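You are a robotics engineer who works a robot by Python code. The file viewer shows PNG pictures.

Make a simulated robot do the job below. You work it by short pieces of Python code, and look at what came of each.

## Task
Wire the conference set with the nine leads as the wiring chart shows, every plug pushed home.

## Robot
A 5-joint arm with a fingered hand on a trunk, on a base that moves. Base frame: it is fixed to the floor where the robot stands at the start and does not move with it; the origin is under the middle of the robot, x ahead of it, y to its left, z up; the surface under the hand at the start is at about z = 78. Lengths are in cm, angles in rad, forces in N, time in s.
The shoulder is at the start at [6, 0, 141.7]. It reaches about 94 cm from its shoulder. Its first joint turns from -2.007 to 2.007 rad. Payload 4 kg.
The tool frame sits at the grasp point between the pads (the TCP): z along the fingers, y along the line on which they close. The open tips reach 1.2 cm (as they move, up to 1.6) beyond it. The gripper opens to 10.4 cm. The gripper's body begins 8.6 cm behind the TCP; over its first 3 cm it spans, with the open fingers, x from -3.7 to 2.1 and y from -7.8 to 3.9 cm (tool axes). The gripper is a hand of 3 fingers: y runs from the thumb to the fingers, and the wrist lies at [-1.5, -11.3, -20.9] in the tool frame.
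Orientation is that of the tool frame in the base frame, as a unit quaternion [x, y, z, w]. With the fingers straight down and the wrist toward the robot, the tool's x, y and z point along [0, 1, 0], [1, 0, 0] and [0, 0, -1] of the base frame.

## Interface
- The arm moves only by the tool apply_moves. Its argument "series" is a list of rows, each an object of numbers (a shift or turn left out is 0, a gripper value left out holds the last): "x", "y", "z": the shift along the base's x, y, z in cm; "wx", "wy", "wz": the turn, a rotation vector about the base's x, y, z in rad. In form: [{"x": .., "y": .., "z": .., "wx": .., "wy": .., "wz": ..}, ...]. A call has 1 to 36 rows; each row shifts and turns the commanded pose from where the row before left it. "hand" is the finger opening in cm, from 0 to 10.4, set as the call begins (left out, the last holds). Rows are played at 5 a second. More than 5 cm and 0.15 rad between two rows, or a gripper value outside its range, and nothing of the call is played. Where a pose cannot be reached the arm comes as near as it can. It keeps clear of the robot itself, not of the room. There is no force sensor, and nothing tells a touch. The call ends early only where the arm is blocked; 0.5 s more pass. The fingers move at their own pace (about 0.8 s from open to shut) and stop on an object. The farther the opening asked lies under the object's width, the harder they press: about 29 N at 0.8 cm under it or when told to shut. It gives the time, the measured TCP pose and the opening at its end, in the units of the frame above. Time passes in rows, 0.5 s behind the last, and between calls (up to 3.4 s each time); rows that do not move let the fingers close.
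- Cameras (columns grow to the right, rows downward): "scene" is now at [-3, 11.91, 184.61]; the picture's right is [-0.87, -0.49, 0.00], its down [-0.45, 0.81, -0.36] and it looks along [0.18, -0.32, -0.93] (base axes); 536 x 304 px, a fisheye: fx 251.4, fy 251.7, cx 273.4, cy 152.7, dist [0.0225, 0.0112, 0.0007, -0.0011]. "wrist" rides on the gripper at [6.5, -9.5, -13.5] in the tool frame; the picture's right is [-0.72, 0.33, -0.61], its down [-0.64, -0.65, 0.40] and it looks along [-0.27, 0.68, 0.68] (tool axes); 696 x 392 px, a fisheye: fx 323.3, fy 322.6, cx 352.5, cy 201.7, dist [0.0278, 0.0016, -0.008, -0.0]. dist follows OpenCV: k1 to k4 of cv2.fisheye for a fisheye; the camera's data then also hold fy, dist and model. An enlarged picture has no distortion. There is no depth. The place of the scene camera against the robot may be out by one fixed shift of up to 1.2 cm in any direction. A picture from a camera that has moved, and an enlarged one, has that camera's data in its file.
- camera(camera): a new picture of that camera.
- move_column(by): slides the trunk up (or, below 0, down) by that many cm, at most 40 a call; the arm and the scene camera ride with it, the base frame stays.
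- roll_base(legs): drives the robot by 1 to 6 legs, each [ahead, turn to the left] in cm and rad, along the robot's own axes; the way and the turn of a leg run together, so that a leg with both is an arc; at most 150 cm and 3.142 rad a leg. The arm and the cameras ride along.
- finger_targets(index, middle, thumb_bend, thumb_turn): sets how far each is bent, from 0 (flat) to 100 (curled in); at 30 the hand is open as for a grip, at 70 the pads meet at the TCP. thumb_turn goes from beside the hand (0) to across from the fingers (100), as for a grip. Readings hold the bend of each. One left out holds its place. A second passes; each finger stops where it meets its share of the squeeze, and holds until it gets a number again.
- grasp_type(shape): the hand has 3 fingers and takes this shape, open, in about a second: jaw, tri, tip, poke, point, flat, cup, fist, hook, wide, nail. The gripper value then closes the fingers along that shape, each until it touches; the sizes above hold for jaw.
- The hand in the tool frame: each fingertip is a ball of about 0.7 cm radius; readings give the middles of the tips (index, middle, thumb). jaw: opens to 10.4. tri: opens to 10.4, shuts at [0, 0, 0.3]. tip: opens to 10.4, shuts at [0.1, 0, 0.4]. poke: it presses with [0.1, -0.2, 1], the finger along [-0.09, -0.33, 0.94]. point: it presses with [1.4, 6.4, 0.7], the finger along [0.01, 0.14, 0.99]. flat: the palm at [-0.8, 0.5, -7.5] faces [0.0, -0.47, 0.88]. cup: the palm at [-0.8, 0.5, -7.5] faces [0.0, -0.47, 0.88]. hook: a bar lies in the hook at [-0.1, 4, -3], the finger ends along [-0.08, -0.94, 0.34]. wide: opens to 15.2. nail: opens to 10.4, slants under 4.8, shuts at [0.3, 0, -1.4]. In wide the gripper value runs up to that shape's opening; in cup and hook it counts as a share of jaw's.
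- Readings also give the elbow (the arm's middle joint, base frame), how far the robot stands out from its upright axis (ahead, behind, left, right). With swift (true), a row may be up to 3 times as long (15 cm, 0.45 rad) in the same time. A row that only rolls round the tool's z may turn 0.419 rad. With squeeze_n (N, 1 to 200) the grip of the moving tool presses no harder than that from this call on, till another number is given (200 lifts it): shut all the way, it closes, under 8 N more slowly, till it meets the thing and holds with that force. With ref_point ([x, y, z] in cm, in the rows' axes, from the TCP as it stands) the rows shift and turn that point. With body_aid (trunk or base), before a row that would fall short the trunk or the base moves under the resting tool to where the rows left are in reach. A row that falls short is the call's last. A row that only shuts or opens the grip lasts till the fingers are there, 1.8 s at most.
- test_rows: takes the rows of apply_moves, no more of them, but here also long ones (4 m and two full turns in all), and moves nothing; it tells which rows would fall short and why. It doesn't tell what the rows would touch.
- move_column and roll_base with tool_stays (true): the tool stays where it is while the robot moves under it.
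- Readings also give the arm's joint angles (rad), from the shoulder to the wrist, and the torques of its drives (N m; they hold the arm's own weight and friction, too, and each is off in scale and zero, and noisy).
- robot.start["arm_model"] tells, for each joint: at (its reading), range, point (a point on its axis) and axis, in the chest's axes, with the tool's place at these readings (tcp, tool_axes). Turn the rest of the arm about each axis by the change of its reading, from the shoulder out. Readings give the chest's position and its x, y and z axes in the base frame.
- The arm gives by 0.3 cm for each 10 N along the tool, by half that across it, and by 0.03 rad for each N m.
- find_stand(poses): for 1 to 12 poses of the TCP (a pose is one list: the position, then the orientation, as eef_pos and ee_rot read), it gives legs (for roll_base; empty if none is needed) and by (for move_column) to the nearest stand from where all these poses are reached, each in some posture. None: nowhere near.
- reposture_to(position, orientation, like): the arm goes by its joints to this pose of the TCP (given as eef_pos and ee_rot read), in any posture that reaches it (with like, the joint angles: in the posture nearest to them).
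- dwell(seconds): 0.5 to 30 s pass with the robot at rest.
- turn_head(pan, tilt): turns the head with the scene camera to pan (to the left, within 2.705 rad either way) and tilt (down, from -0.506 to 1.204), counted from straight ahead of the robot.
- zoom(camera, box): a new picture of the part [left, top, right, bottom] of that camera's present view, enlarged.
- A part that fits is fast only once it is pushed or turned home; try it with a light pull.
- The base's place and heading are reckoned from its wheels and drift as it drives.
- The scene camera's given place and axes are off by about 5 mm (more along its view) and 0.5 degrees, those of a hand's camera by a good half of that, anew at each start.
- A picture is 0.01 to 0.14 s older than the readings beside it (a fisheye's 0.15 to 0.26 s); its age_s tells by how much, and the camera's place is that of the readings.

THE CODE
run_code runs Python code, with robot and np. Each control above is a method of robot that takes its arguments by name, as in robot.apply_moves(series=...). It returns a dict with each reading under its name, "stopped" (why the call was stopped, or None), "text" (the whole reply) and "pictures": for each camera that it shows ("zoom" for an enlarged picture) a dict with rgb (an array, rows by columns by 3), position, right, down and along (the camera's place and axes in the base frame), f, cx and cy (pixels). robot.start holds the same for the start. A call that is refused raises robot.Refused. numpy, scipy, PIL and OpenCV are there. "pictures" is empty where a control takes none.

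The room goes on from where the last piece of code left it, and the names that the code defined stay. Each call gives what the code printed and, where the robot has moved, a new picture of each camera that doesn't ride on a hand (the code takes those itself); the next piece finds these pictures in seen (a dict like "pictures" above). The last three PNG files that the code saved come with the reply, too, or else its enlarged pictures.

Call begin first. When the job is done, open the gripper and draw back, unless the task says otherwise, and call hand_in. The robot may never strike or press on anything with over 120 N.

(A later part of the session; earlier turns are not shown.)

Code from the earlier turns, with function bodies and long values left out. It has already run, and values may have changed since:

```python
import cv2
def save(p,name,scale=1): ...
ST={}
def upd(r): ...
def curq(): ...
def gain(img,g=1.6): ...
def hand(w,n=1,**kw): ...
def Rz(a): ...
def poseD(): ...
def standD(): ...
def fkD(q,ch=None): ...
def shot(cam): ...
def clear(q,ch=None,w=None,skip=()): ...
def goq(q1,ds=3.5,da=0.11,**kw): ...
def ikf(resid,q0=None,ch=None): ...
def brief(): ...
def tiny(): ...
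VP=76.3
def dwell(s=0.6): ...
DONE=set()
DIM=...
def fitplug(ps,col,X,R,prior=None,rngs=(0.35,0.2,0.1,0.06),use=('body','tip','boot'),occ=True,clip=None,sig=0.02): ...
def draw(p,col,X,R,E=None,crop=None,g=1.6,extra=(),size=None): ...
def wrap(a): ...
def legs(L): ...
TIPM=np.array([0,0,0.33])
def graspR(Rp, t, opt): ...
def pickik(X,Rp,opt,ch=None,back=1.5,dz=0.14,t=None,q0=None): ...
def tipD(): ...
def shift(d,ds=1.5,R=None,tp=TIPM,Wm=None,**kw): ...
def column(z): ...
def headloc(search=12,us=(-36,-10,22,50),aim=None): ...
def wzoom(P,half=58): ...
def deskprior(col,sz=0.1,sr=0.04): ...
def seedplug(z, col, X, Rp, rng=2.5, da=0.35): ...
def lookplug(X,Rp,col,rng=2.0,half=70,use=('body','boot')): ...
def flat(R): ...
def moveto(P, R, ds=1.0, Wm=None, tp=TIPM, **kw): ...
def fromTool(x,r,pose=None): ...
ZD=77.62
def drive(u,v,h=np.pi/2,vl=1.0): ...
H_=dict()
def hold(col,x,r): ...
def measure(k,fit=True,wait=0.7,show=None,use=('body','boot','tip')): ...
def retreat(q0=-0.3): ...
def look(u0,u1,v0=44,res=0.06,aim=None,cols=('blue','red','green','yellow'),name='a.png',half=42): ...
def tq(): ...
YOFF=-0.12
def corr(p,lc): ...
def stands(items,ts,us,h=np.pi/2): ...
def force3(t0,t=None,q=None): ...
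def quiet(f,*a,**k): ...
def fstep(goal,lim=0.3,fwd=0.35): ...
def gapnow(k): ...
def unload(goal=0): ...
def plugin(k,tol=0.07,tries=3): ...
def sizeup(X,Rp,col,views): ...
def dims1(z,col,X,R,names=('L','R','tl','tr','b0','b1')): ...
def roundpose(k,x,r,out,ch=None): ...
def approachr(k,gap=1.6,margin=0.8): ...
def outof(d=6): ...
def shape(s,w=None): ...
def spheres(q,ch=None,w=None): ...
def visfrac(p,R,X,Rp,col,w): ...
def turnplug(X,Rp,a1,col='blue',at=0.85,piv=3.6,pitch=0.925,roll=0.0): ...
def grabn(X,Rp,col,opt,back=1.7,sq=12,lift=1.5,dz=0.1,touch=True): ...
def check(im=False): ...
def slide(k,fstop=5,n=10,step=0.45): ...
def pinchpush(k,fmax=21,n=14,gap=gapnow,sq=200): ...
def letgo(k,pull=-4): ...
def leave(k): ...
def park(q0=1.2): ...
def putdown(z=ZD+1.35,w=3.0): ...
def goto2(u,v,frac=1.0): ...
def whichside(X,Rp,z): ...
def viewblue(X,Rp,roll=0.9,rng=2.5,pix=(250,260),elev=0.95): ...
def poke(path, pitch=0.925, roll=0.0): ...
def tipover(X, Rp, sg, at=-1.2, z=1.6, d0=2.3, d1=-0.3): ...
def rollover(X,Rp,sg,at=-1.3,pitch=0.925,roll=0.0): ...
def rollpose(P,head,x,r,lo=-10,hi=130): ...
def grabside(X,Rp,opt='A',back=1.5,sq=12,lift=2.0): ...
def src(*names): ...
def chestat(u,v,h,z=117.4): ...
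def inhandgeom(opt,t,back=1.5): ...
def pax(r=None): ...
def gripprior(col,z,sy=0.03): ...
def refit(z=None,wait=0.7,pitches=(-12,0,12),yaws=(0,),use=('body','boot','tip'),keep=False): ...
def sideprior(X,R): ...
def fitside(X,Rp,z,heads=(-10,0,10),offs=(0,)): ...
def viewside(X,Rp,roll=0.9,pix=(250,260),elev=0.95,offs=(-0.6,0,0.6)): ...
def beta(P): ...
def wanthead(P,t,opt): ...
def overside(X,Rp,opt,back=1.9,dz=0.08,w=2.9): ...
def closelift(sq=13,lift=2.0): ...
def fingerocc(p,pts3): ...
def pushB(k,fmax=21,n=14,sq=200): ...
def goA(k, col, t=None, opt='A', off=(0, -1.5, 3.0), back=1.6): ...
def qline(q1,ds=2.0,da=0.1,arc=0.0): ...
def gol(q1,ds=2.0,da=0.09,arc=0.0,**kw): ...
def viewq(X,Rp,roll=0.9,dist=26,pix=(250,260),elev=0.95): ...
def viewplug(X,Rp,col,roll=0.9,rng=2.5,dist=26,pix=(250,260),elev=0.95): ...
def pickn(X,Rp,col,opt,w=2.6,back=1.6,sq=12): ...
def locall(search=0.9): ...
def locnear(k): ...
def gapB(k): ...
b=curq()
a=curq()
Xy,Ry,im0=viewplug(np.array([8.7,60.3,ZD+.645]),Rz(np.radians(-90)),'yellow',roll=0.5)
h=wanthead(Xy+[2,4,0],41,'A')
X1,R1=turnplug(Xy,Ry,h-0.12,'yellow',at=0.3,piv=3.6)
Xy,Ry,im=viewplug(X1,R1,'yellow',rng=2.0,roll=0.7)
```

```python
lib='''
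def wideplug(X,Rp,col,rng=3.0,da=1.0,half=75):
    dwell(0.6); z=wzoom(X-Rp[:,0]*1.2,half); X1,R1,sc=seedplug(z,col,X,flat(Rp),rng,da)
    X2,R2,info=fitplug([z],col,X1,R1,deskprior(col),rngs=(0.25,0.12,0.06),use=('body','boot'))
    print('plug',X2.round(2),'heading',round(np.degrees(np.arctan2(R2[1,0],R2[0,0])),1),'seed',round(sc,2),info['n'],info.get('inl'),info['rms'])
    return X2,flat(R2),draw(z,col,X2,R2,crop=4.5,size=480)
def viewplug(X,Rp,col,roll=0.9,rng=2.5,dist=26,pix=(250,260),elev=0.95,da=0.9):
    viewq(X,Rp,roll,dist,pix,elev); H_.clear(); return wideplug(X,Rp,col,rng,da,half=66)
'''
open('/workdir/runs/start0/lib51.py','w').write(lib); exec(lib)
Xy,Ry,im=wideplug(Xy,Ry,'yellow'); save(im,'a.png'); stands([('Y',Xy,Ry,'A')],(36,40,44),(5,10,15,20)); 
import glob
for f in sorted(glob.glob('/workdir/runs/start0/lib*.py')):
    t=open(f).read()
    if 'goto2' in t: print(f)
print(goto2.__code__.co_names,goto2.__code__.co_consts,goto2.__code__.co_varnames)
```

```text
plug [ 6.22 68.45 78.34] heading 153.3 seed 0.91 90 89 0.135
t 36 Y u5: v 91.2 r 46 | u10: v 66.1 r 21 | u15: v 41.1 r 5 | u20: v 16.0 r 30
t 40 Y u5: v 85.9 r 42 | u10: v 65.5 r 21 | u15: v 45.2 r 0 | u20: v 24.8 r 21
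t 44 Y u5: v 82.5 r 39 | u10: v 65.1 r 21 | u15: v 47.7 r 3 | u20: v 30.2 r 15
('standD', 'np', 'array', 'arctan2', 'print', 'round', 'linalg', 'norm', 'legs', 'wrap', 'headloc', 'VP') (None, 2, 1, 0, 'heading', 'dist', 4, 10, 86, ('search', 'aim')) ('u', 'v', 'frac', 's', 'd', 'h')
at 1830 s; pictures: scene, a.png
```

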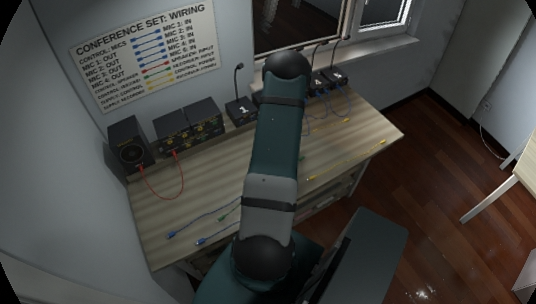

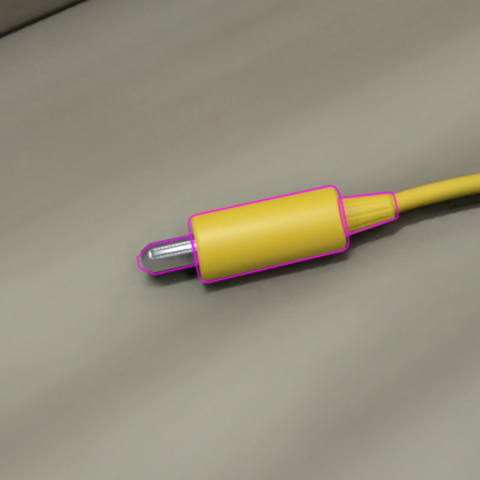

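```python
retreat(0.3); legs([[-25,0]]); drive(21,10); brief(); print(pickik(Xy,flat(Ry),'A',back=1.6,dz=0.1))
```

```text
headloc (18.5, 5.2, -0.5, -1.6, -0.01) 60 60 0.04 moved [0.444 1.595 0.003] stand [20.631  2.032  1.586]
headloc (19.2, 1.0, 0.0, -0.0, 0.0) 55 55 0.04 moved [-0.028  0.144  0.001] stand [21.127  9.93   1.53 ]
t 1854.1 tcp [ 36.01  68.05 102.68] q [ 0.297  0.449  2.293 -0.593  0.698] w 2.59 stand [21.127  9.93   1.53 ] z 119.63
(array([-0.241,  1.184,  1.957, -0.87 ,  0.883]), np.float64(3.6240400556470266e-13), np.float64(36.23957240556641), array([-0.,  0., -0.]))
at 1854 s; pictures: scene, 2596_zoom.png, 2597_zoom.png, 2598_zoom.png
```

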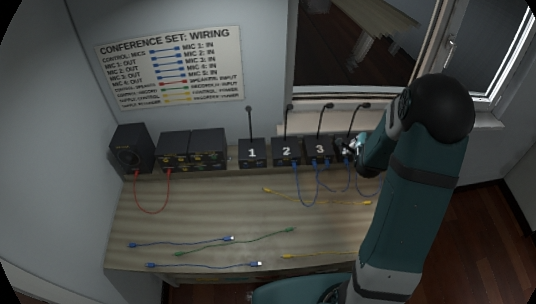

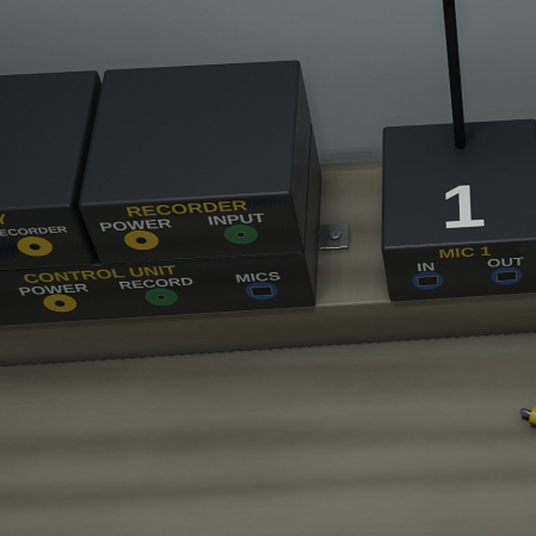

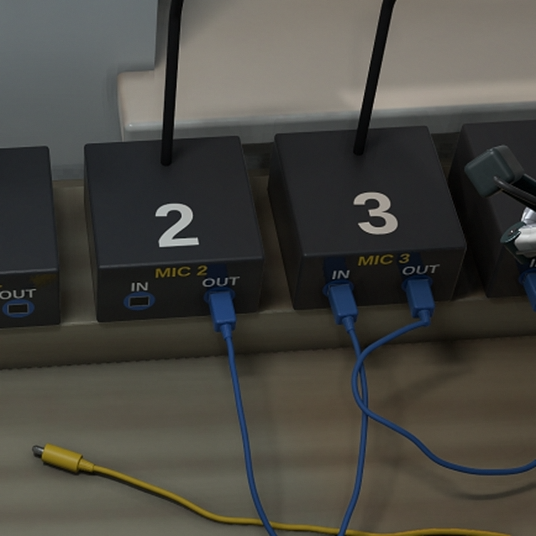

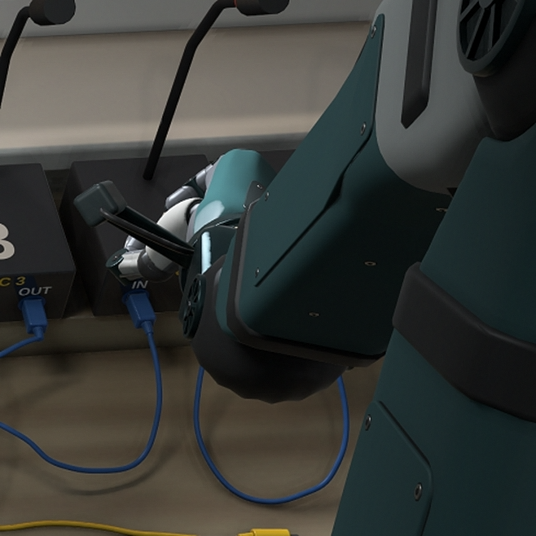

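```python
k='C_PWR'; a=curq(); a[0]=-0.2; goq(a)
Xy,Ry,im=viewplug(Xy,Ry,'yellow',rng=1.5,da=0.2); ims=pickn(Xy,Ry,'yellow','A'); save(np.hstack(ims),'a.png')
for kk in ('C_PWR','S_CTL'): print(roundpose(kk,H_['x'],H_['r'],3),clear(roundpose(kk,H_['x'],H_['r'],0)[0],skip=('tip',)))
```

```text
plug [ 6.47 68.95 78.37] heading 153.7 seed 0.91 95 94 0.099
grasp t 35.3 err 0.0 hover [-4.  -0.   2.4] 0.88 clear (0.55, 'kn', 'desk')
plug [ 6.57 68.77 78.37] rpy [  0.6   1.  153.8] seed 0.9 95 95 0.102
t 35 Fz [-0.7 -0.4 -1.2 -2.8] tips [-1.25 -1.81 -0.  ] [-2.05  2.24  0.06] 77 0.16
inhand t 44 skew 6.5 twist 1.7 dx [-0.1   0.59 -0.15] tips [-1.24 -1.2  -0.02] [-1.68  1.19  0.04] w 0.72 75 54 0.138
(array([-0.763,  1.295,  1.375, -0.502,  3.002]), np.float64(0.00021236620327808004), np.float64(89.0), array([ 0.   , -0.086,  0.228])) (1.18, 'kn', 'riser')
(array([-0.839,  1.31 ,  1.264, -0.655, -3.002]), np.float64(0.002499909756425058), np.float64(99.0), array([ 0.22 , 10.021, -2.831])) (1.14, 'kn', 'stack')
at 1875 s; pictures: scene, a.png
```

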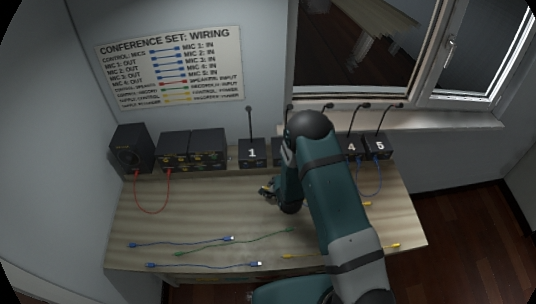

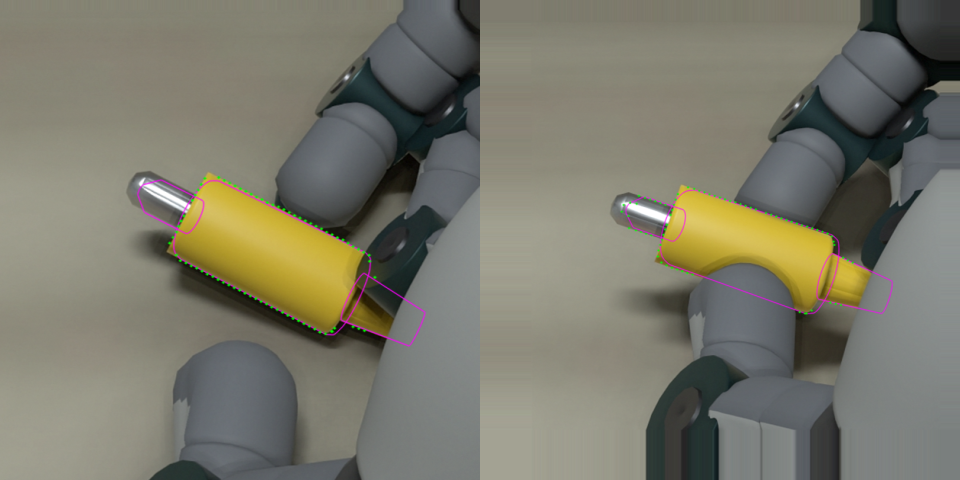

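```python
r=H_['r']; t_=np.arctan2(r[2,0],r[0,0]); R0=graspR(np.eye(3),t_,'A').T; H_['r']=R0.copy(); H_['r0']=R0.copy(); H_['x']=TIPM+R0[:,0]*1.7
im=refit(pitches=(-24,-12,0,12),yaws=(-5,0,5)); X,Rp=fromTool(H_['x'],H_['r']); z=wzoom(X-Rp[:,0],50); save(np.hstack([im,cv2.resize(z['rgb'],(480,480))]),'a.png')
```

```text
inhand t 26 skew -7.0 twist 1.9 dx [-0.19  0.44  0.58] tips [-1.59 -1.21 -0.03] [-1.41  1.21  0.07] w 0.72 88 79 0.055
at 1876 s; pictures: scene, a.png
```

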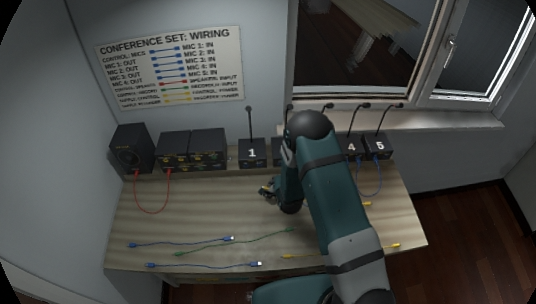

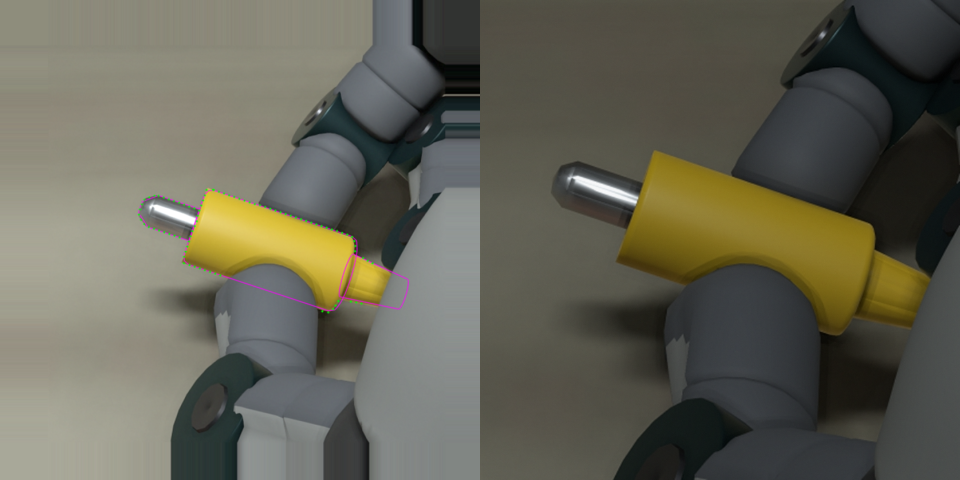

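```python
for u in (21,10,0,-10,-20):
  for t in (38,44):
    x,r=inhandgeom('A',t,1.7); ch=chestat(u,10,np.pi/2,119.6); o=[]
    for kk in ('C_PWR','S_CTL'):
        q,e,ph,w=roundpose(kk,x,r,0,ch); o.append((kk,round(ph),q[4].round(2),w.round(1),clear(q,ch,w=0.7,skip=('tip',))))
    print(u,t,o)
```

```text
21 38 [('C_PWR', 71, np.float64(2.83), array([-0. ,  0.3,  0. ]), (1.21, 'kn', 'stack')), ('S_CTL', 76, np.float64(2.92), array([ 0. , -0.2, -0. ]), (1.21, 'kn', 'stack'))]
21 44 [('C_PWR', 80, np.float64(2.97), array([ 0. , -0.1, -0. ]), (1.28, 'kn', 'stack')), ('S_CTL', 86, np.float64(3.0), array([ 0.1, -4.4,  2.5]), (1.26, 'kn', 'stack'))]
10 38 [('C_PWR', 64, np.float64(2.66), array([-0. ,  0.2,  0. ]), (1.21, 'kn', 'stack')), ('S_CTL', 68, np.float64(2.76), array([-0. ,  0.4,  0. ]), (1.21, 'kn', 'stack'))]
10 44 [('C_PWR', 71, np.float64(2.79), array([-0. ,  0.1,  0. ]), (1.28, 'kn', 'stack')), ('S_CTL', 76, np.float64(2.9), array([-0. ,  0.3,  0. ]), (1.28, 'kn', 'stack'))]
0 38 [('C_PWR', 58, np.float64(2.49), array([-0. ,  0.1,  0. ]), (1.21, 'kn', 'stack')), ('S_CTL', 62, np.float64(2.6), array([-0. ,  0.1,  0. ]), (1.21, 'kn', 'stack'))]
0 44 [('C_PWR', 64, np.float64(2.61), array([ 0. , -0.4, -0. ]), (1.28, 'kn', 'stack')), ('S_CTL', 69, np.float64(2.73), array([ 0. , -0.5, -0. ]), (1.28, 'kn', 'stack'))]
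-10 38 [('C_PWR', 52, np.float64(2.3), array([-0. ,  0.1,  0. ]), (1.21, 'kn', 'stack')), ('S_CTL', 56, np.float64(2.43), array([-0.,  0.,  0.]), (1.21, 'kn', 'stack'))]
-10 44 [('C_PWR', 56, np.float64(2.41), array([-0. ,  0.5,  0. ]), (1.28, 'kn', 'stack')), ('S_CTL', 61, np.float64(2.54), array([-0. ,  0.2,  0. ]), (1.28, 'kn', 'stack'))]
-20 38 [('C_PWR', 46, np.float64(2.1), array([-0. ,  0.2,  0. ]), (1.21, 'kn', 'stack')), ('S_CTL', 50, np.float64(2.23), array([-0. ,  0.1,  0. ]), (1.21, 'kn', 'stack'))]
-20 44 [('C_PWR', 49, np.float64(2.2), array([-0. ,  0.5,  0. ]), (1.28, 'kn', 'stack')), ('S_CTL', 54, np.float64(2.34), array([-0. ,  0.1,  0. ]), (1.28, 'kn', 'stack'))]
at 1876 s; pictures: none, as the robot has not moved
```

```python
lib='''
def levelq(P,x,r,head=None,q0=None):
    # joints that put the pinch at P with the held plug level (heading as given, else pinch line level)
    def res(p,R):
        d=R@r[:,0]; o=[*(3*(p+R@TIPM-P)),6*d[2]]
        return np.array(o+[6*(R[2,1] if head is None else wrap(np.arctan2(d[1],d[0])-head))])
    q,f=ikf(res,q0); return q
def setdown(w=2.6,z=0.78):
    P=tipD(); shift([0,0,ZD+z+0.5-P[2]],ds=0.6,margin=0,skip=('tip',)); dwell(0.5); t0=tq(); log=[]
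    for i in range(6):
        shift([0,0,-0.16],margin=-0.4,skip=('tip',)); dwell(0.5); F=force3(t0); log.append(F[2])
        if F[2]<-1.5: break
    X,Rp=fromTool(H_['x'],H_['r']); hand(0,squeeze_n=3); shift([0,0,0.1],margin=-0.4,skip=('tip',)); hand(1.6); hand(w); shift([0,0,3.5],ds=0.8,margin=-0.3,skip=('tip',)); print('set down',np.array(log)); H_.clear()
    return np.r_[X[:2],ZD+0.645],flat(Rp)
'''
open('/workdir/runs/start0/lib52.py','w').write(lib); exec(lib)
x,r=H_['x'],H_['r']; shift([0,0,1.5]); 
for P in ([0,64,81.5],[-10,62.5,81.5],[-20,62,81.5]):
    gol(levelq(np.array(P,float),x,r),ds=1.0,da=0.05); print(ST['grip_width'],end=' ')
im=refit(pitches=(-8,0,8)); x,r=H_['x'],H_['r']; P=np.array([-20,62,80.5]); h=wanthead(P+[-1.6,0,-2.2],41,'A'); q=levelq(P,x,r,h); print(np.degrees(h),fkD(q)[1][2,1],clear(q,skip=('tip',)))
save(im,'a.png'); save(gain(shot('wrist')['rgb']),'b.png')
```

```text
0.72 0.72 0.72 inhand t 28 skew -2.8 twist 1.1 dx [ 0.05 -0.11 -0.02] tips [-1.56 -1.22 -0.07] [-1.56  1.21  0.05] w 0.72 81 80 0.074
178.0 -0.28056657112804595 (2.31, 'kn', 'desk')
at 1885 s; pictures: scene, a.png, b.png
```

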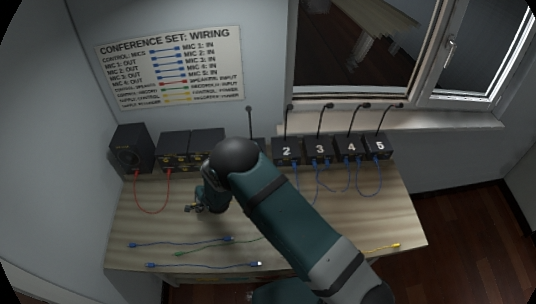

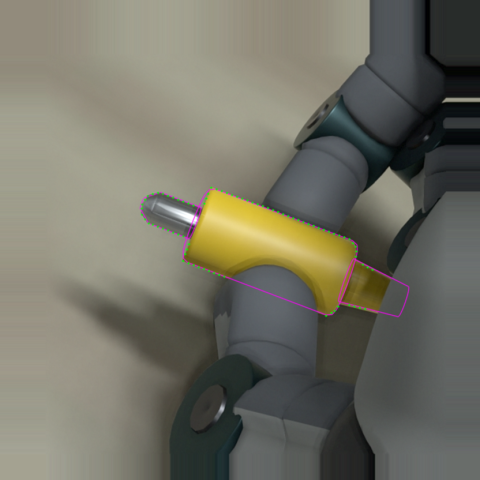

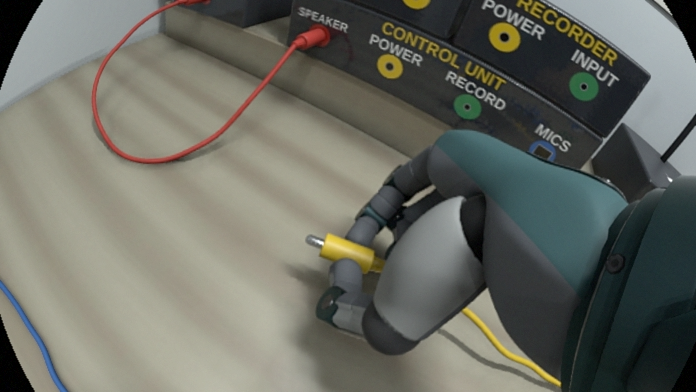

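```python
lib='''
def repitch(t,opt,sq=12,lift=1.5):
    # pivot the held plug in the pinch by laying it on the desk with the hand at lean t
    P=tipD(); x,r=inhandgeom(opt,t,1.6); gol(levelq(np.r_[P[:2],ZD+2.2],x,r),ds=0.8,da=0.05); hand(0,squeeze_n=4)
    shift([0,0,ZD+1.35-tipD()[2]],ds=0.4,margin=-0.1,skip=('tip',)); dwell(0.5); t0=tq(); log=[]
    for i in range(8):
        shift([0,0,-0.15],margin=-0.4,skip=('tip',)); dwell(0.5); F=force3(t0); log.append(F[2])
        if F[2]<-3.0: break
    print('Fz',np.array(log),'z',round(tipD()[2]-ZD,2)); hand(0,squeeze_n=sq); shift([0,0,lift],ds=0.5,margin=-0.4,skip=('tip',))
    back=-(H_['r'].T@(TIPM-H_['x']))[0]; x,r=inhandgeom(opt,t,back); H_['x'],H_['r'],H_['r0']=x,r,r.copy()
    return refit(pitches=(-8,0,8),yaws=(-3,3))
'''
open('/workdir/runs/start0/lib53.py','w').write(lib); exec(lib)
im=repitch(42,'A'); save(im,'a.png')
```

```text
Fz [-0.6 -0.7 -1.5 -5.7] z 0.82
inhand t 30 skew -5.1 twist 0.9 dx [-0.13  0.43  0.43] tips [-1.54 -1.15 -0.11] [-1.43  1.24 -0.05] w 0.66 85 79 0.063
at 1896 s; pictures: scene, a.png
```

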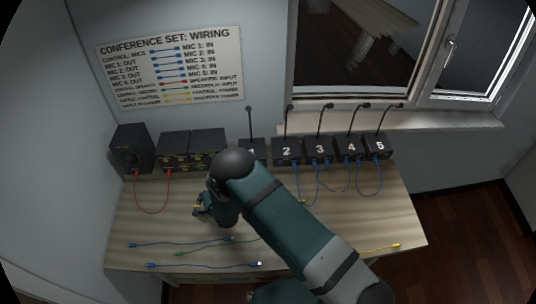

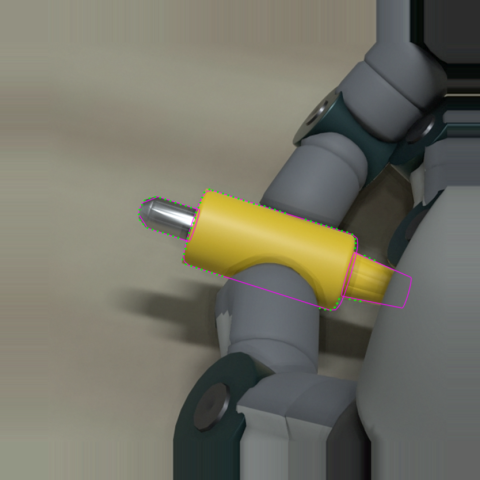

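```python
print(ST['bend'],ST['fingertips']); x,r=H_['x'],H_['r']; P=np.r_[tipD()[:2],80.0]; h=wanthead(P+[-1.6,0,-1.7],41,'A'); q=levelq(P,x,r,h); print(np.degrees(h),fkD(q)[1][2,1],clear(q,skip=('tip',)))
gol(q,ds=0.8,da=0.05,margin=0.3); X1,R1=setdown(); print(ST['bend'],ST['fingertips'])
Xy,Ry,im=viewplug(X1,R1,'yellow',rng=1.5,da=0.4); save(im,'a.png'); print(pickik(Xy,flat(Ry),'A',back=1.6,dz=0.1))
```

```text
[75.0, 100.0, 50.0, 100.0] [[0.37, 0.97, -1.3], [-0.97, -0.25, -5.82], [0.33, -1.42, -1.43]]
178.0 -0.30714707460456087 (1.74, 'kn', 'desk')
set down [-1.7]
[71.0, 93.0, 50.0, 100.0] [[0.27, 2.01, -1.37], [-0.89, -0.37, -4.71], [0.27, -2.06, -1.47]]
plug [-22.09  61.27  78.4 ] heading -179.1 seed 0.92 95 95 0.1
(array([-0.733,  1.239,  1.688, -0.667,  0.9  ]), np.float64(1.5309681647874556e-13), np.float64(37.187647165659584), array([-0.,  0., -0.]))
at 1909 s; pictures: scene, a.png
```

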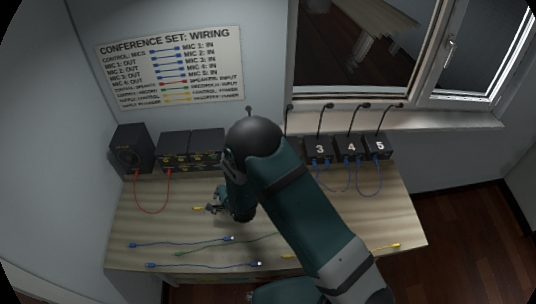

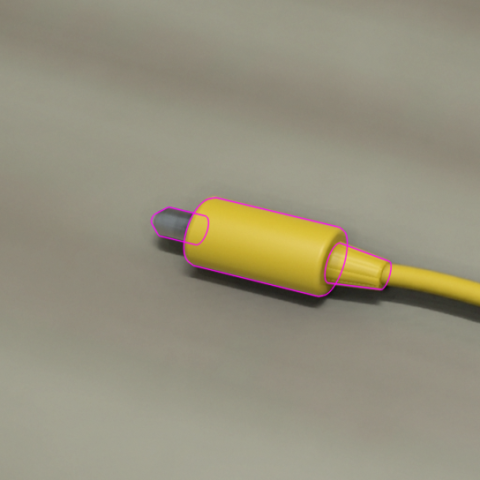

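```python
lib='''
def grabn(X,Rp,col,opt,back=1.7,sq=12,lift=1.5,dz=0.1,lat=0.25):
    Rf=flat(Rp); qg,e,tt,w=pickik(X,Rf,opt,back=back,dz=dz); p,R=fkD(qg); P=p+R@TIPM+R[:,1]*lat; ly=lat*(R[:,1]@Rf[:,1])
    upd(robot.finger_targets(middle=100))
    moveto(P+[0,0,1.8],R,margin=0.3); moveto(P+[0,0,0.45],R,ds=0.6,margin=0.1,skip=('tip',))
    for i in range(3):
        X,Rp,z,info=quiet(lookplug,X,Rp,col,rng=0.6); Rf=flat(Rp); tl_=z['tool']; e=(tl_[0]+tl_[1]@(TIPM+[0,YOFF,0])-X)@Rf-np.array([-back,ly,dz+0.35])
        if abs(e[2])<0.15 and abs(e[1])<0.2 and abs(e[0])<0.2: break
        if i<2: shift(-Rf@e,ds=0.5,margin=-0.1,skip=('tip',))
    t0=tq(); log=[]
    for i in range(6):
        shift([0,0,-0.13],margin=-0.4,skip=('tip',)); dwell(0.5); F=force3(t0); log.append(F[2])
        if F[2]<-1.6: break
    X,Rp,z,info=quiet(lookplug,X,Rp,col,rng=0.4); tl_=z['tool']; T=(tl_[0]+z['tips'][[0,2]]@tl_[1].T-X)@flat(Rp)
    print('t',round(tt),'Fz',np.array(log),'tips',T[0].round(2),T[1].round(2),info['n'],info['rms'],ST['bend']); ims=[draw(z,col,X,Rp,info['E'][0],crop=3.6,size=480)]
    hold(col,tl_[1].T@(X-tl_[0]),tl_[1].T@flat(Rp)); x,r=H_['x'],H_['r']
    hand(0,squeeze_n=5); shift([0,0,0.3],margin=-0.4,skip=('tip',)); hand(0,squeeze_n=sq); shift([0,0,lift],ds=0.6,margin=-0.1,skip=('tip',))
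    ims.append(refit(yaws=(-3,3))); return ims
'''
open('/workdir/runs/start0/lib54.py','w').write(lib); exec(lib)
legs([[2.3,0]]); headloc(search=2); Xy,Ry,im=viewplug(Xy,Ry,'yellow',rng=1.0,da=0.1)
ims=pickn(Xy,Ry,'yellow','A',back=1.8); save(np.hstack(ims),'a.png'); print(roundpose(k,H_['x'],H_['r'],0),clear(roundpose(k,H_['x'],H_['r'],0)[0],skip=('tip',)))
```

```text
headloc (17.9, 0, 0.0, 0.2, 0.0) 51 51 0.03 moved [-0.048  0.014 -0.   ] stand [21.105 12.092  1.529]
plug [-22.09  61.47  78.42] heading -179.0 seed 0.93 95 95 0.118
grasp t 39.2 err 0.0 hover [-4.  -0.   2.4] 0.88 clear (0.56, 'kn', 'desk')
plug [-22.16  61.38  78.41] rpy [   0.5    1.3 -179.1] seed 0.93 95 95 0.104
t 39 Fz [ 0.2 -0.5 -0.9 -2.4] tips [-1.91 -2.43 -0.17] [-1.79  1.75  0.07] 90 0.089 [71.0, 100.0, 50.0, 100.0]
inhand t 41 skew -1.3 twist 0.2 dx [ 0.2  -0.08 -0.51] tips [-2.01 -1.18  0.41] [-2.11  1.16  0.42] w 0.75 83 81 0.068
(array([-0.753,  1.235,  1.329, -0.167,  2.94 ]), np.float64(4.0189396910547207e-07), np.float64(77.0), array([ 0.  , -0.13, -0.  ])) (1.56, 'kn', 'stack')
at 1930 s; pictures: scene, a.png
```

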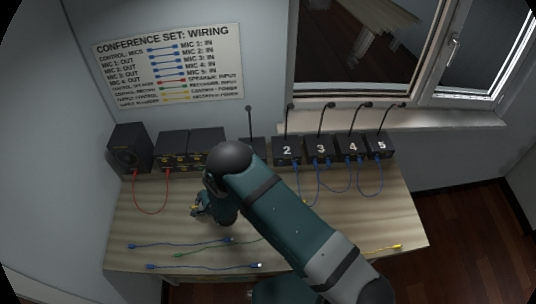

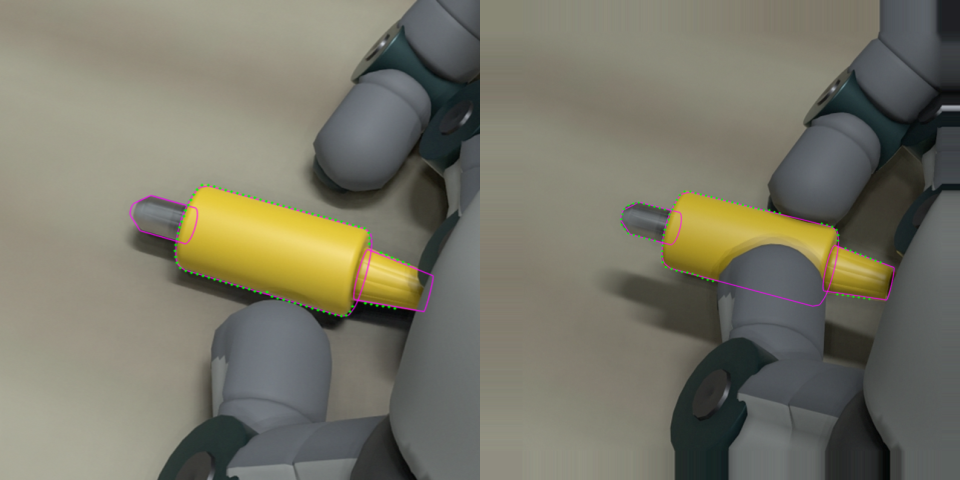

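```python
lib='''
def regrip(sq=12,lift=1.5,w=1.5):
    shift([0,0,ZD+1.45-tipD()[2]],ds=0.5,margin=-0.1,skip=('tip',)); hand(w); dwell(0.5); t0=tq(); log=[]
    for i in range(8):
        shift([0,0,-0.15],margin=-0.4,skip=('tip',)); dwell(0.5); F=force3(t0); log.append(F[2])
        if F[2]<-1.8: break
    print('Fz',np.array(log),'z',round(tipD()[2]-ZD,2)); hand(0,squeeze_n=5); dwell(0.8); hand(0,squeeze_n=sq); shift([0,0,lift],ds=0.5,margin=-0.4,skip=('tip',))
    return refit(yaws=(-3,3))
'''
open('/workdir/runs/start0/lib55.py','w').write(lib); exec(lib)
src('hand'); im0=refit(pitches=(0,)); im=regrip(); save(np.hstack([im0,im]),'a.png')
```

```text
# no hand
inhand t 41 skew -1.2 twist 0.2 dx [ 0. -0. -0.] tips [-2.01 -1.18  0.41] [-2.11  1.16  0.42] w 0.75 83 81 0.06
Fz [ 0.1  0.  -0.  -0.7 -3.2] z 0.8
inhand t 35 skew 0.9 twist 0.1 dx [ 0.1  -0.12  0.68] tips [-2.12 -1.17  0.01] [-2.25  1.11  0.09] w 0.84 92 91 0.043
at 1943 s; pictures: scene, a.png
```

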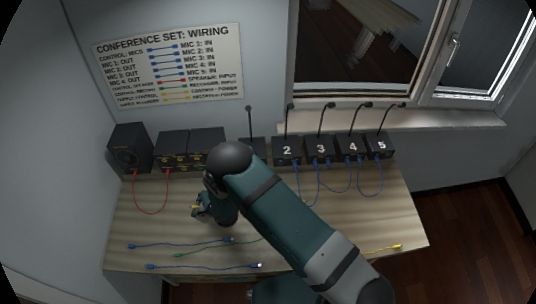

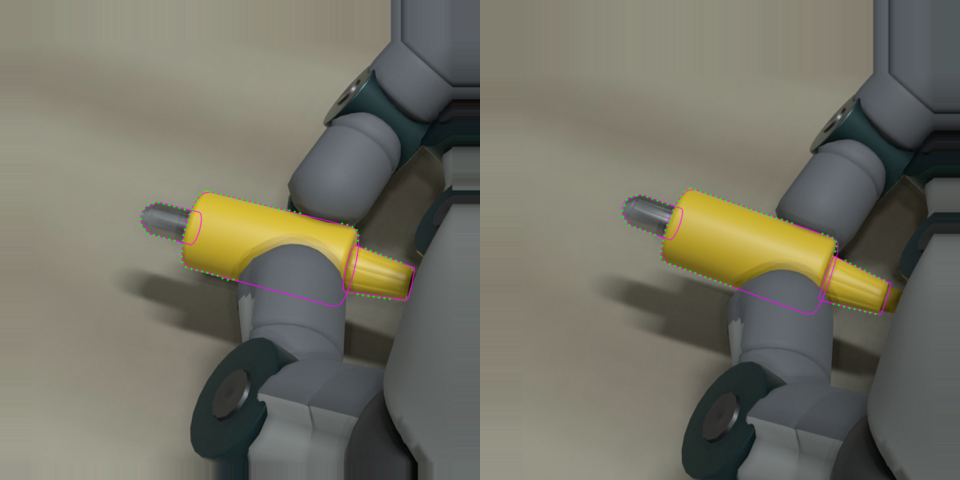

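```python
tl=DIM['yellow']['tl']; shift([0,0,3.5],ds=0.8); q=roundpose(k,H_['x'],H_['r'],tl+5)[0]; gol(q,ds=1.2,da=0.06); im=refit(pitches=(-6,0,6)); H_['r0']=H_['r'].copy()
q,e,ph,w=roundpose(k,H_['x'],H_['r'],tl+1.8); print(q.round(2),ph,w.round(1),clear(roundpose(k,H_['x'],H_['r'],0)[0],skip=('tip',))); gol(q,ds=0.8); m=measure(k); save(np.hstack([im,m['im']]),'a.png'); save(gain(shot('wrist')['rgb']),'b.png')
```

```text
inhand t 38 skew 0.5 twist 0.2 dx [ 0.01  0.01 -0.14] tips [-2.14 -1.17  0.04] [-2.26  1.12  0.11] w 0.84 91 90 0.035
[-0.78  1.2   1.42 -0.22  2.89] 75.0 [-0.   0.2  0. ] (1.73, 'kn', 'stack')
C_PWR du -0.11 dz 0.08 depth -1.98 gap 2.92 | yaw -0.9 pitch 1.2 roll 75.2 | slip [-0.01  0.02  0.03] n 91 0.038 loc 9 0.03 [ 0.03 -0.13 -0.2 ] w 0.88
at 1954 s; pictures: scene, a.png, b.png
```

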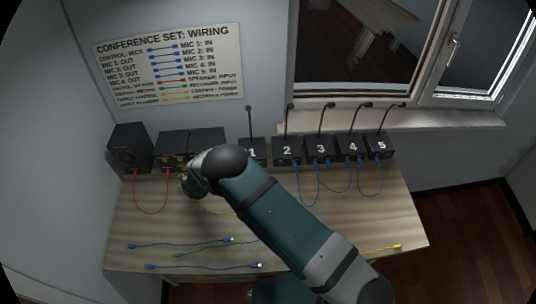

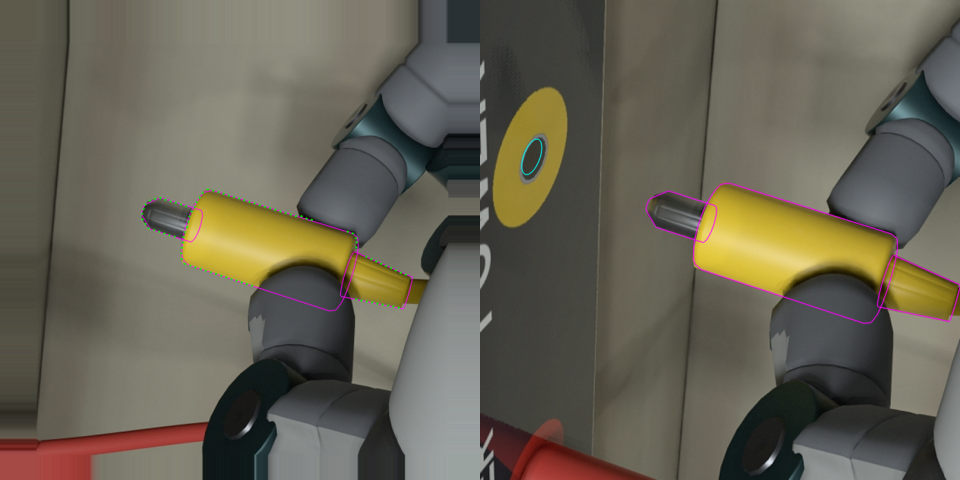

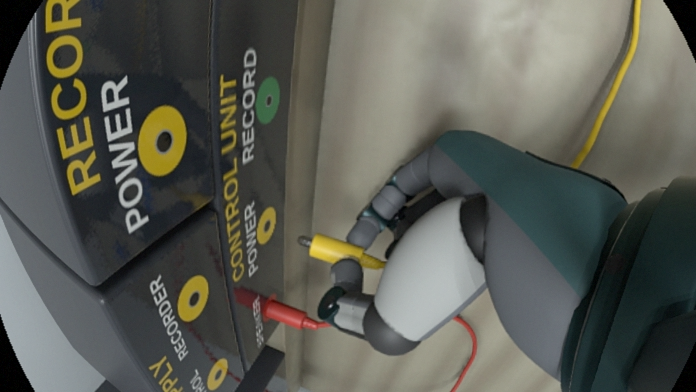

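```python
m=plugin(k,tries=2); print(m.get('fail'),force3(H_['t0'])); ims=[m['im0'],m['im']]
if not m.get('fail'):
    m=pushB(k,fmax=18,sq=22); ims.append(m['im'])
save(np.hstack(ims),'a.png')
```

```text
C_PWR aligned (array([-0.06, -0.34,  0.  ]), array([ 0.1, -0.3, 70.9])) entered [-0.13  0.37 -0.21] F 6.3 fit 71 0.045 loc 9
None [0.7 5.5 0.9]
 push [(0.53, -2.06, 1.9, 5.4, -0.5), (0.39, -1.98, 2.6, 12.0, -0.4), (-0.02, -1.97, 0.6, 9.1, -0.2), (-0.05, -1.89, 4.0, 18.0, -0.7)]
at 1966 s; pictures: scene, a.png
```

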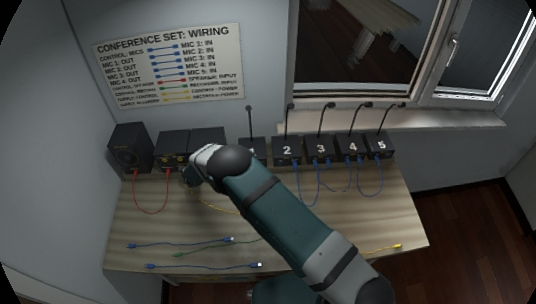

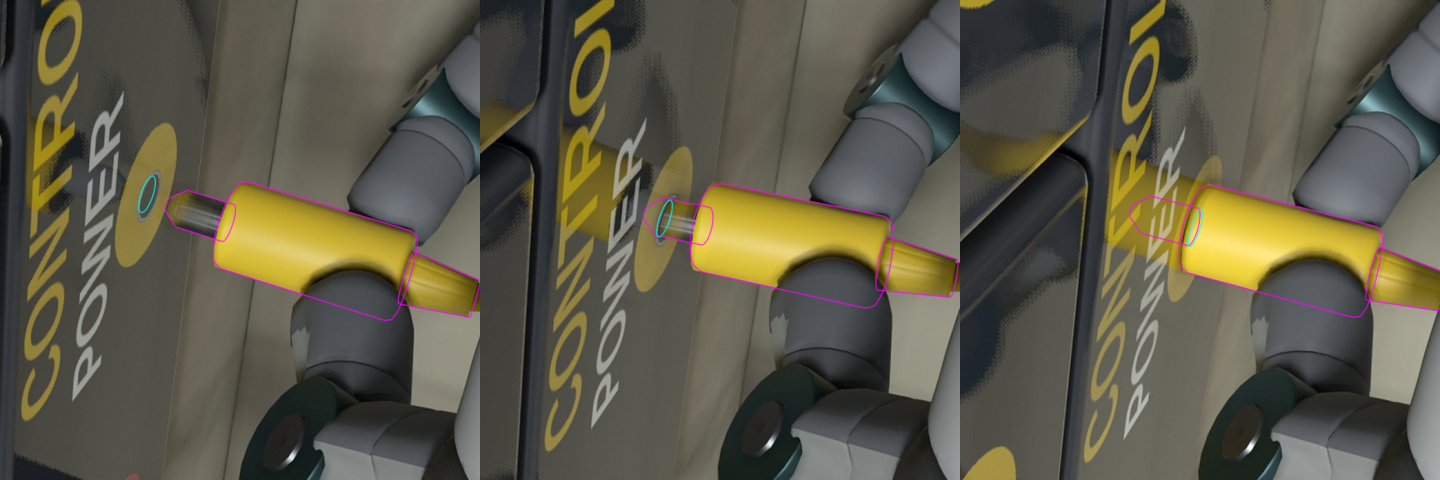

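```python
F=unload(-4); m=gapB(k); print(F,m['gap']); fstep([0,0,0]); hand(2.6); m=gapnow(k); print(m['gap'],m['tg']); im=m['im']
shift(-4*poseD()[1][:,2],margin=-0.1,Wm=np.eye(3)*3,ds=0.8); dwell(0.6); a=gain(shot('wrist')['rgb']); shift([2,-3,2],Wm=np.eye(3)*2); dwell(0.6); save(im,'a.png'); save(np.vstack([a,gain(shot('wrist')['rgb'])]),'b.png'); DONE.add(k)
```

```text
[ 0.4 -3.3  0.5] 0.05596920840505959
0.061953231501249206 0.13
at 1976 s; pictures: scene, a.png, b.png
```

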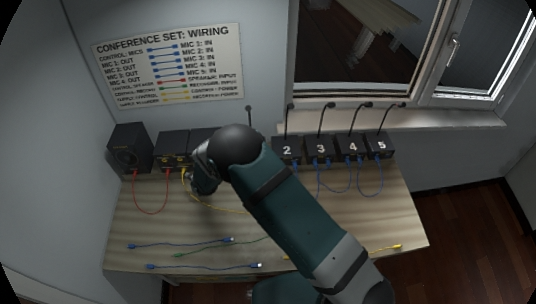

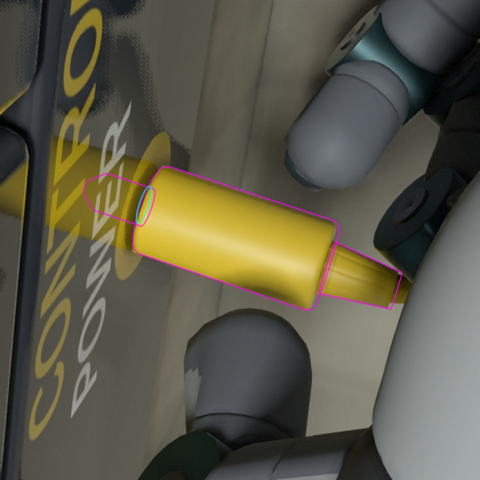

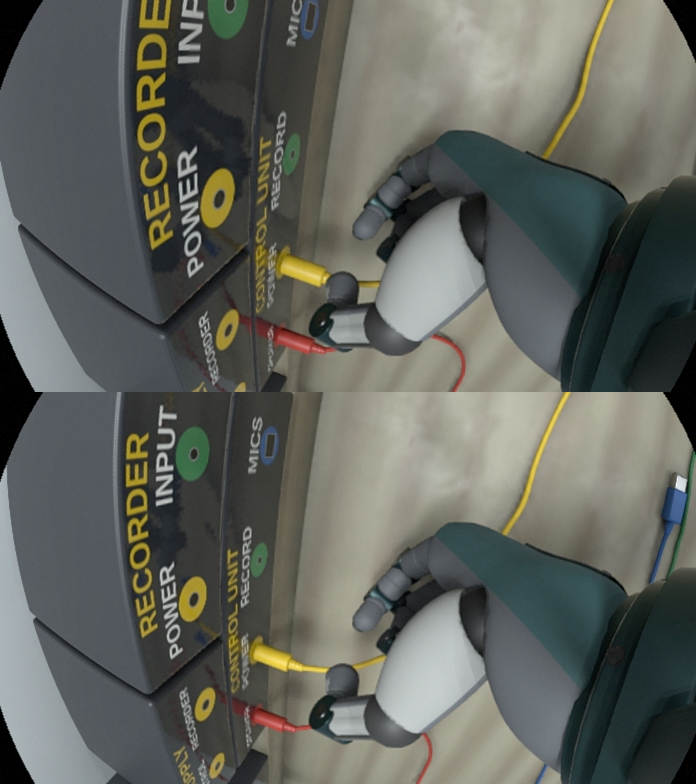

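```python
H_.clear(); shift([0,-2,8],Wm=np.eye(3)*2); q=curq(); a=np.array([q[0],0.45,2.3,-0.5,0.5]); goq(a); a[0]=1.0; goq(a); headloc(search=2); TV,PL=look(-55,65,34,res=0.07); brief()
```

```text
headloc (21.5, 0, 0.0, 0.2, 0.0) 58 58 0.05 moved [0.034 0.007 0.   ] stand [21.121 12.26   1.53 ]
blue [20.7 77.1] 97
blue [31.7 77.2] -175
blue [-8.5 48. ] 4
blue [-46.6  45.3] 179
blue [ 0.6 38.1] 2
blue [-37.3  37.6] 178
blue [60.2 34.7] -176
blue [17.  34.3] 179
green [14.7 50.3] 12
green [-26.6  42.4] -170
yellow [ 6.7 57.6] -1
yellow [12.9 39.8] 178
t 1992.4 tcp [ 64.92  47.08 100.37] q [ 1.002  0.452  2.293 -0.496  0.496] w 2.65 stand [21.121 12.26   1.53 ] z 119.66
at 1992 s; pictures: scene, a.png
```

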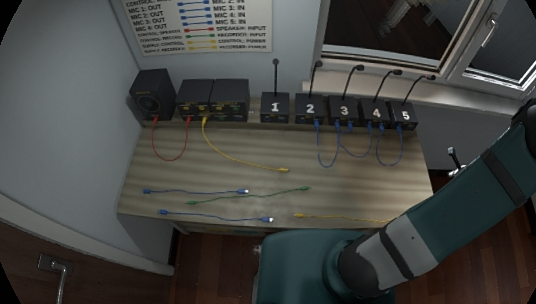

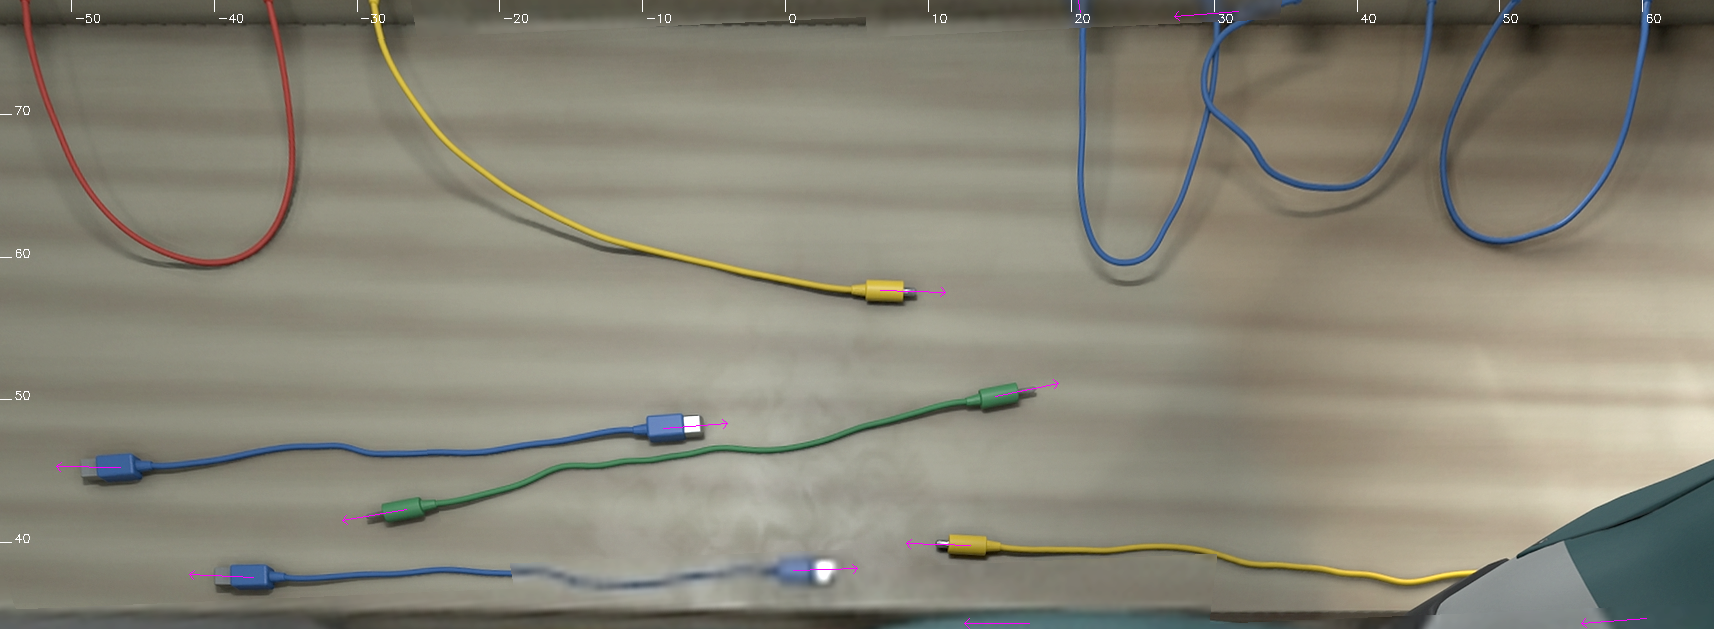

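```python
lib='''
def toleft(u=-22.9,v=10.8,h=2.03,run=28):
    a=curq(); a[1:4]=[0.45,2.3,-0.5]; goq(a); a[0]=1.2; goq(a)
    g=np.array([u,v])-run*np.array([np.cos(h),np.sin(h)]); s=standD()
    if s[1]>0: legs([[(-4-s[1])/np.sin(s[2]),0]]); s=standD()
    d=g-s[:2]; legs([[0,wrap(np.arctan2(d[1],d[0])-s[2])]]); n=np.linalg.norm(d)
    if n>55:
        legs([[n-30,0]])
        try: headloc(aim=[0,VP,86])
        except RuntimeError as e: print(e)
        s=standD(); d=g-s[:2]; legs([[0,wrap(np.arctan2(d[1],d[0])-s[2])]]); n=np.linalg.norm(d)
    legs([[n,0]]); legs([[0,wrap(h-standD()[2])]]); headloc()
    s=standD(); d=np.array([u,v])-s[:2]; legs([[0,wrap(np.arctan2(d[1],d[0])-s[2])],[np.linalg.norm(d),0]]); headloc(search=4)
'''
open('/workdir/runs/start0/lib56.py','w').write(lib); exec(lib)
toleft(-22.0,9.5); brief(); tiny()
```

```text
headloc (19.9, 2.8, 0.5, -0.8, 0.0) 69 69 0.05 moved [-0.784  0.383 -0.001] stand [ -9.594 -15.966   1.985]
headloc (17.5, 1.8, 0.5, -0.4, 0.0) 51 51 0.04 moved [-0.21   0.514  0.001] stand [-22.583  10.528   2.014]
t 2013.7 tcp [  8.45  55.98 100.12] q [ 1.199  0.456  2.295 -0.501  0.499] w 2.65 stand [-22.583  10.528   2.014] z 119.65
at 2014 s; pictures: scene, t.png
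```

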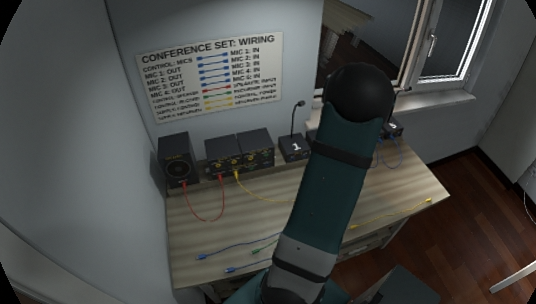

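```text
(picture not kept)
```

```python
k='S_CTL'; column(123); Xy,Ry,im=viewplug(np.array([8.0,57.6,ZD+.645]),Rz(np.radians(-1)),'yellow',rng=1.5,da=0.2,roll=0.0); save(im,'a.png'); q,e,tt,w=pickik(Xy,Ry,'B',back=1.6,dz=0.1); print(q.round(2),tt)
x,r=inhandgeom('B',tt,1.6); q,e,ph,w=roundpose(k,x,r,0); print(q.round(2),ph,w,clear(q,w=0.7,skip=('tip',)))
```

```text
plug [ 7.95 57.24 78.21] heading -2.8 seed 0.92 98 97 0.064
[ 1.08  1.21  1.9  -0.78 -0.77] 30.261636964587563
[ 0.27  0.92  1.66  0.14 -1.72] -37.0 [-0.     0.359  0.   ] (0.65, 'mid', 'stack')
at 2017 s; pictures: scene, a.png
```

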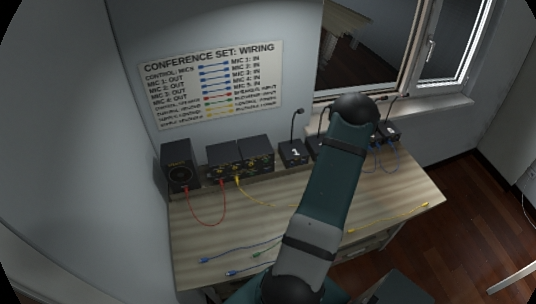

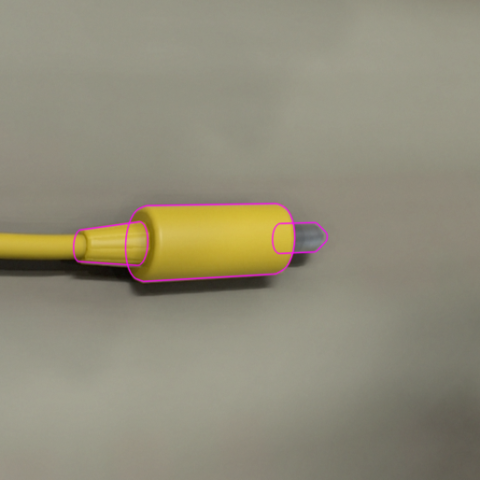

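```python
t_=open('/workdir/runs/start0/lib54.py').read().replace("hand(0,squeeze_n=5); shift([0,0,0.3],margin=-0.4,skip=('tip',)); hand(0,squeeze_n=sq);","hand(0,squeeze_n=5); dwell(0.8); shift([0,0,0.12],margin=-0.4,skip=('tip',)); hand(0,squeeze_n=sq);")
open('/workdir/runs/start0/lib57.py','w').write(t_); exec(t_)
ims=pickn(Xy,Ry,'yellow','B',back=1.7); save(np.hstack(ims),'a.png')
```

```text
grasp t 30.4 err 0.0 hover [ 1.  -1.   2.4] 0.93 clear (0.45, 'kn', 'desk')
plug [ 8.19 57.32 78.38] rpy [-0.  -1.2 -3.1] seed 0.93 88 88 0.046
t 30 Fz [-0.2 -1.4 -3.3] tips [-1.84  2.33  0.02] [-1.81 -1.71  0.21] 67 0.043 [71.0, 100.0, 50.0, 100.0]
inhand t 26 skew -2.5 twist 0.3 dx [-0.24 -0.23  0.08] tips [-1.71  1.11 -0.08] [-1.59 -1.1   0.09] w 0.73 65 64 0.066
at 2037 s; pictures: scene, a.png
```

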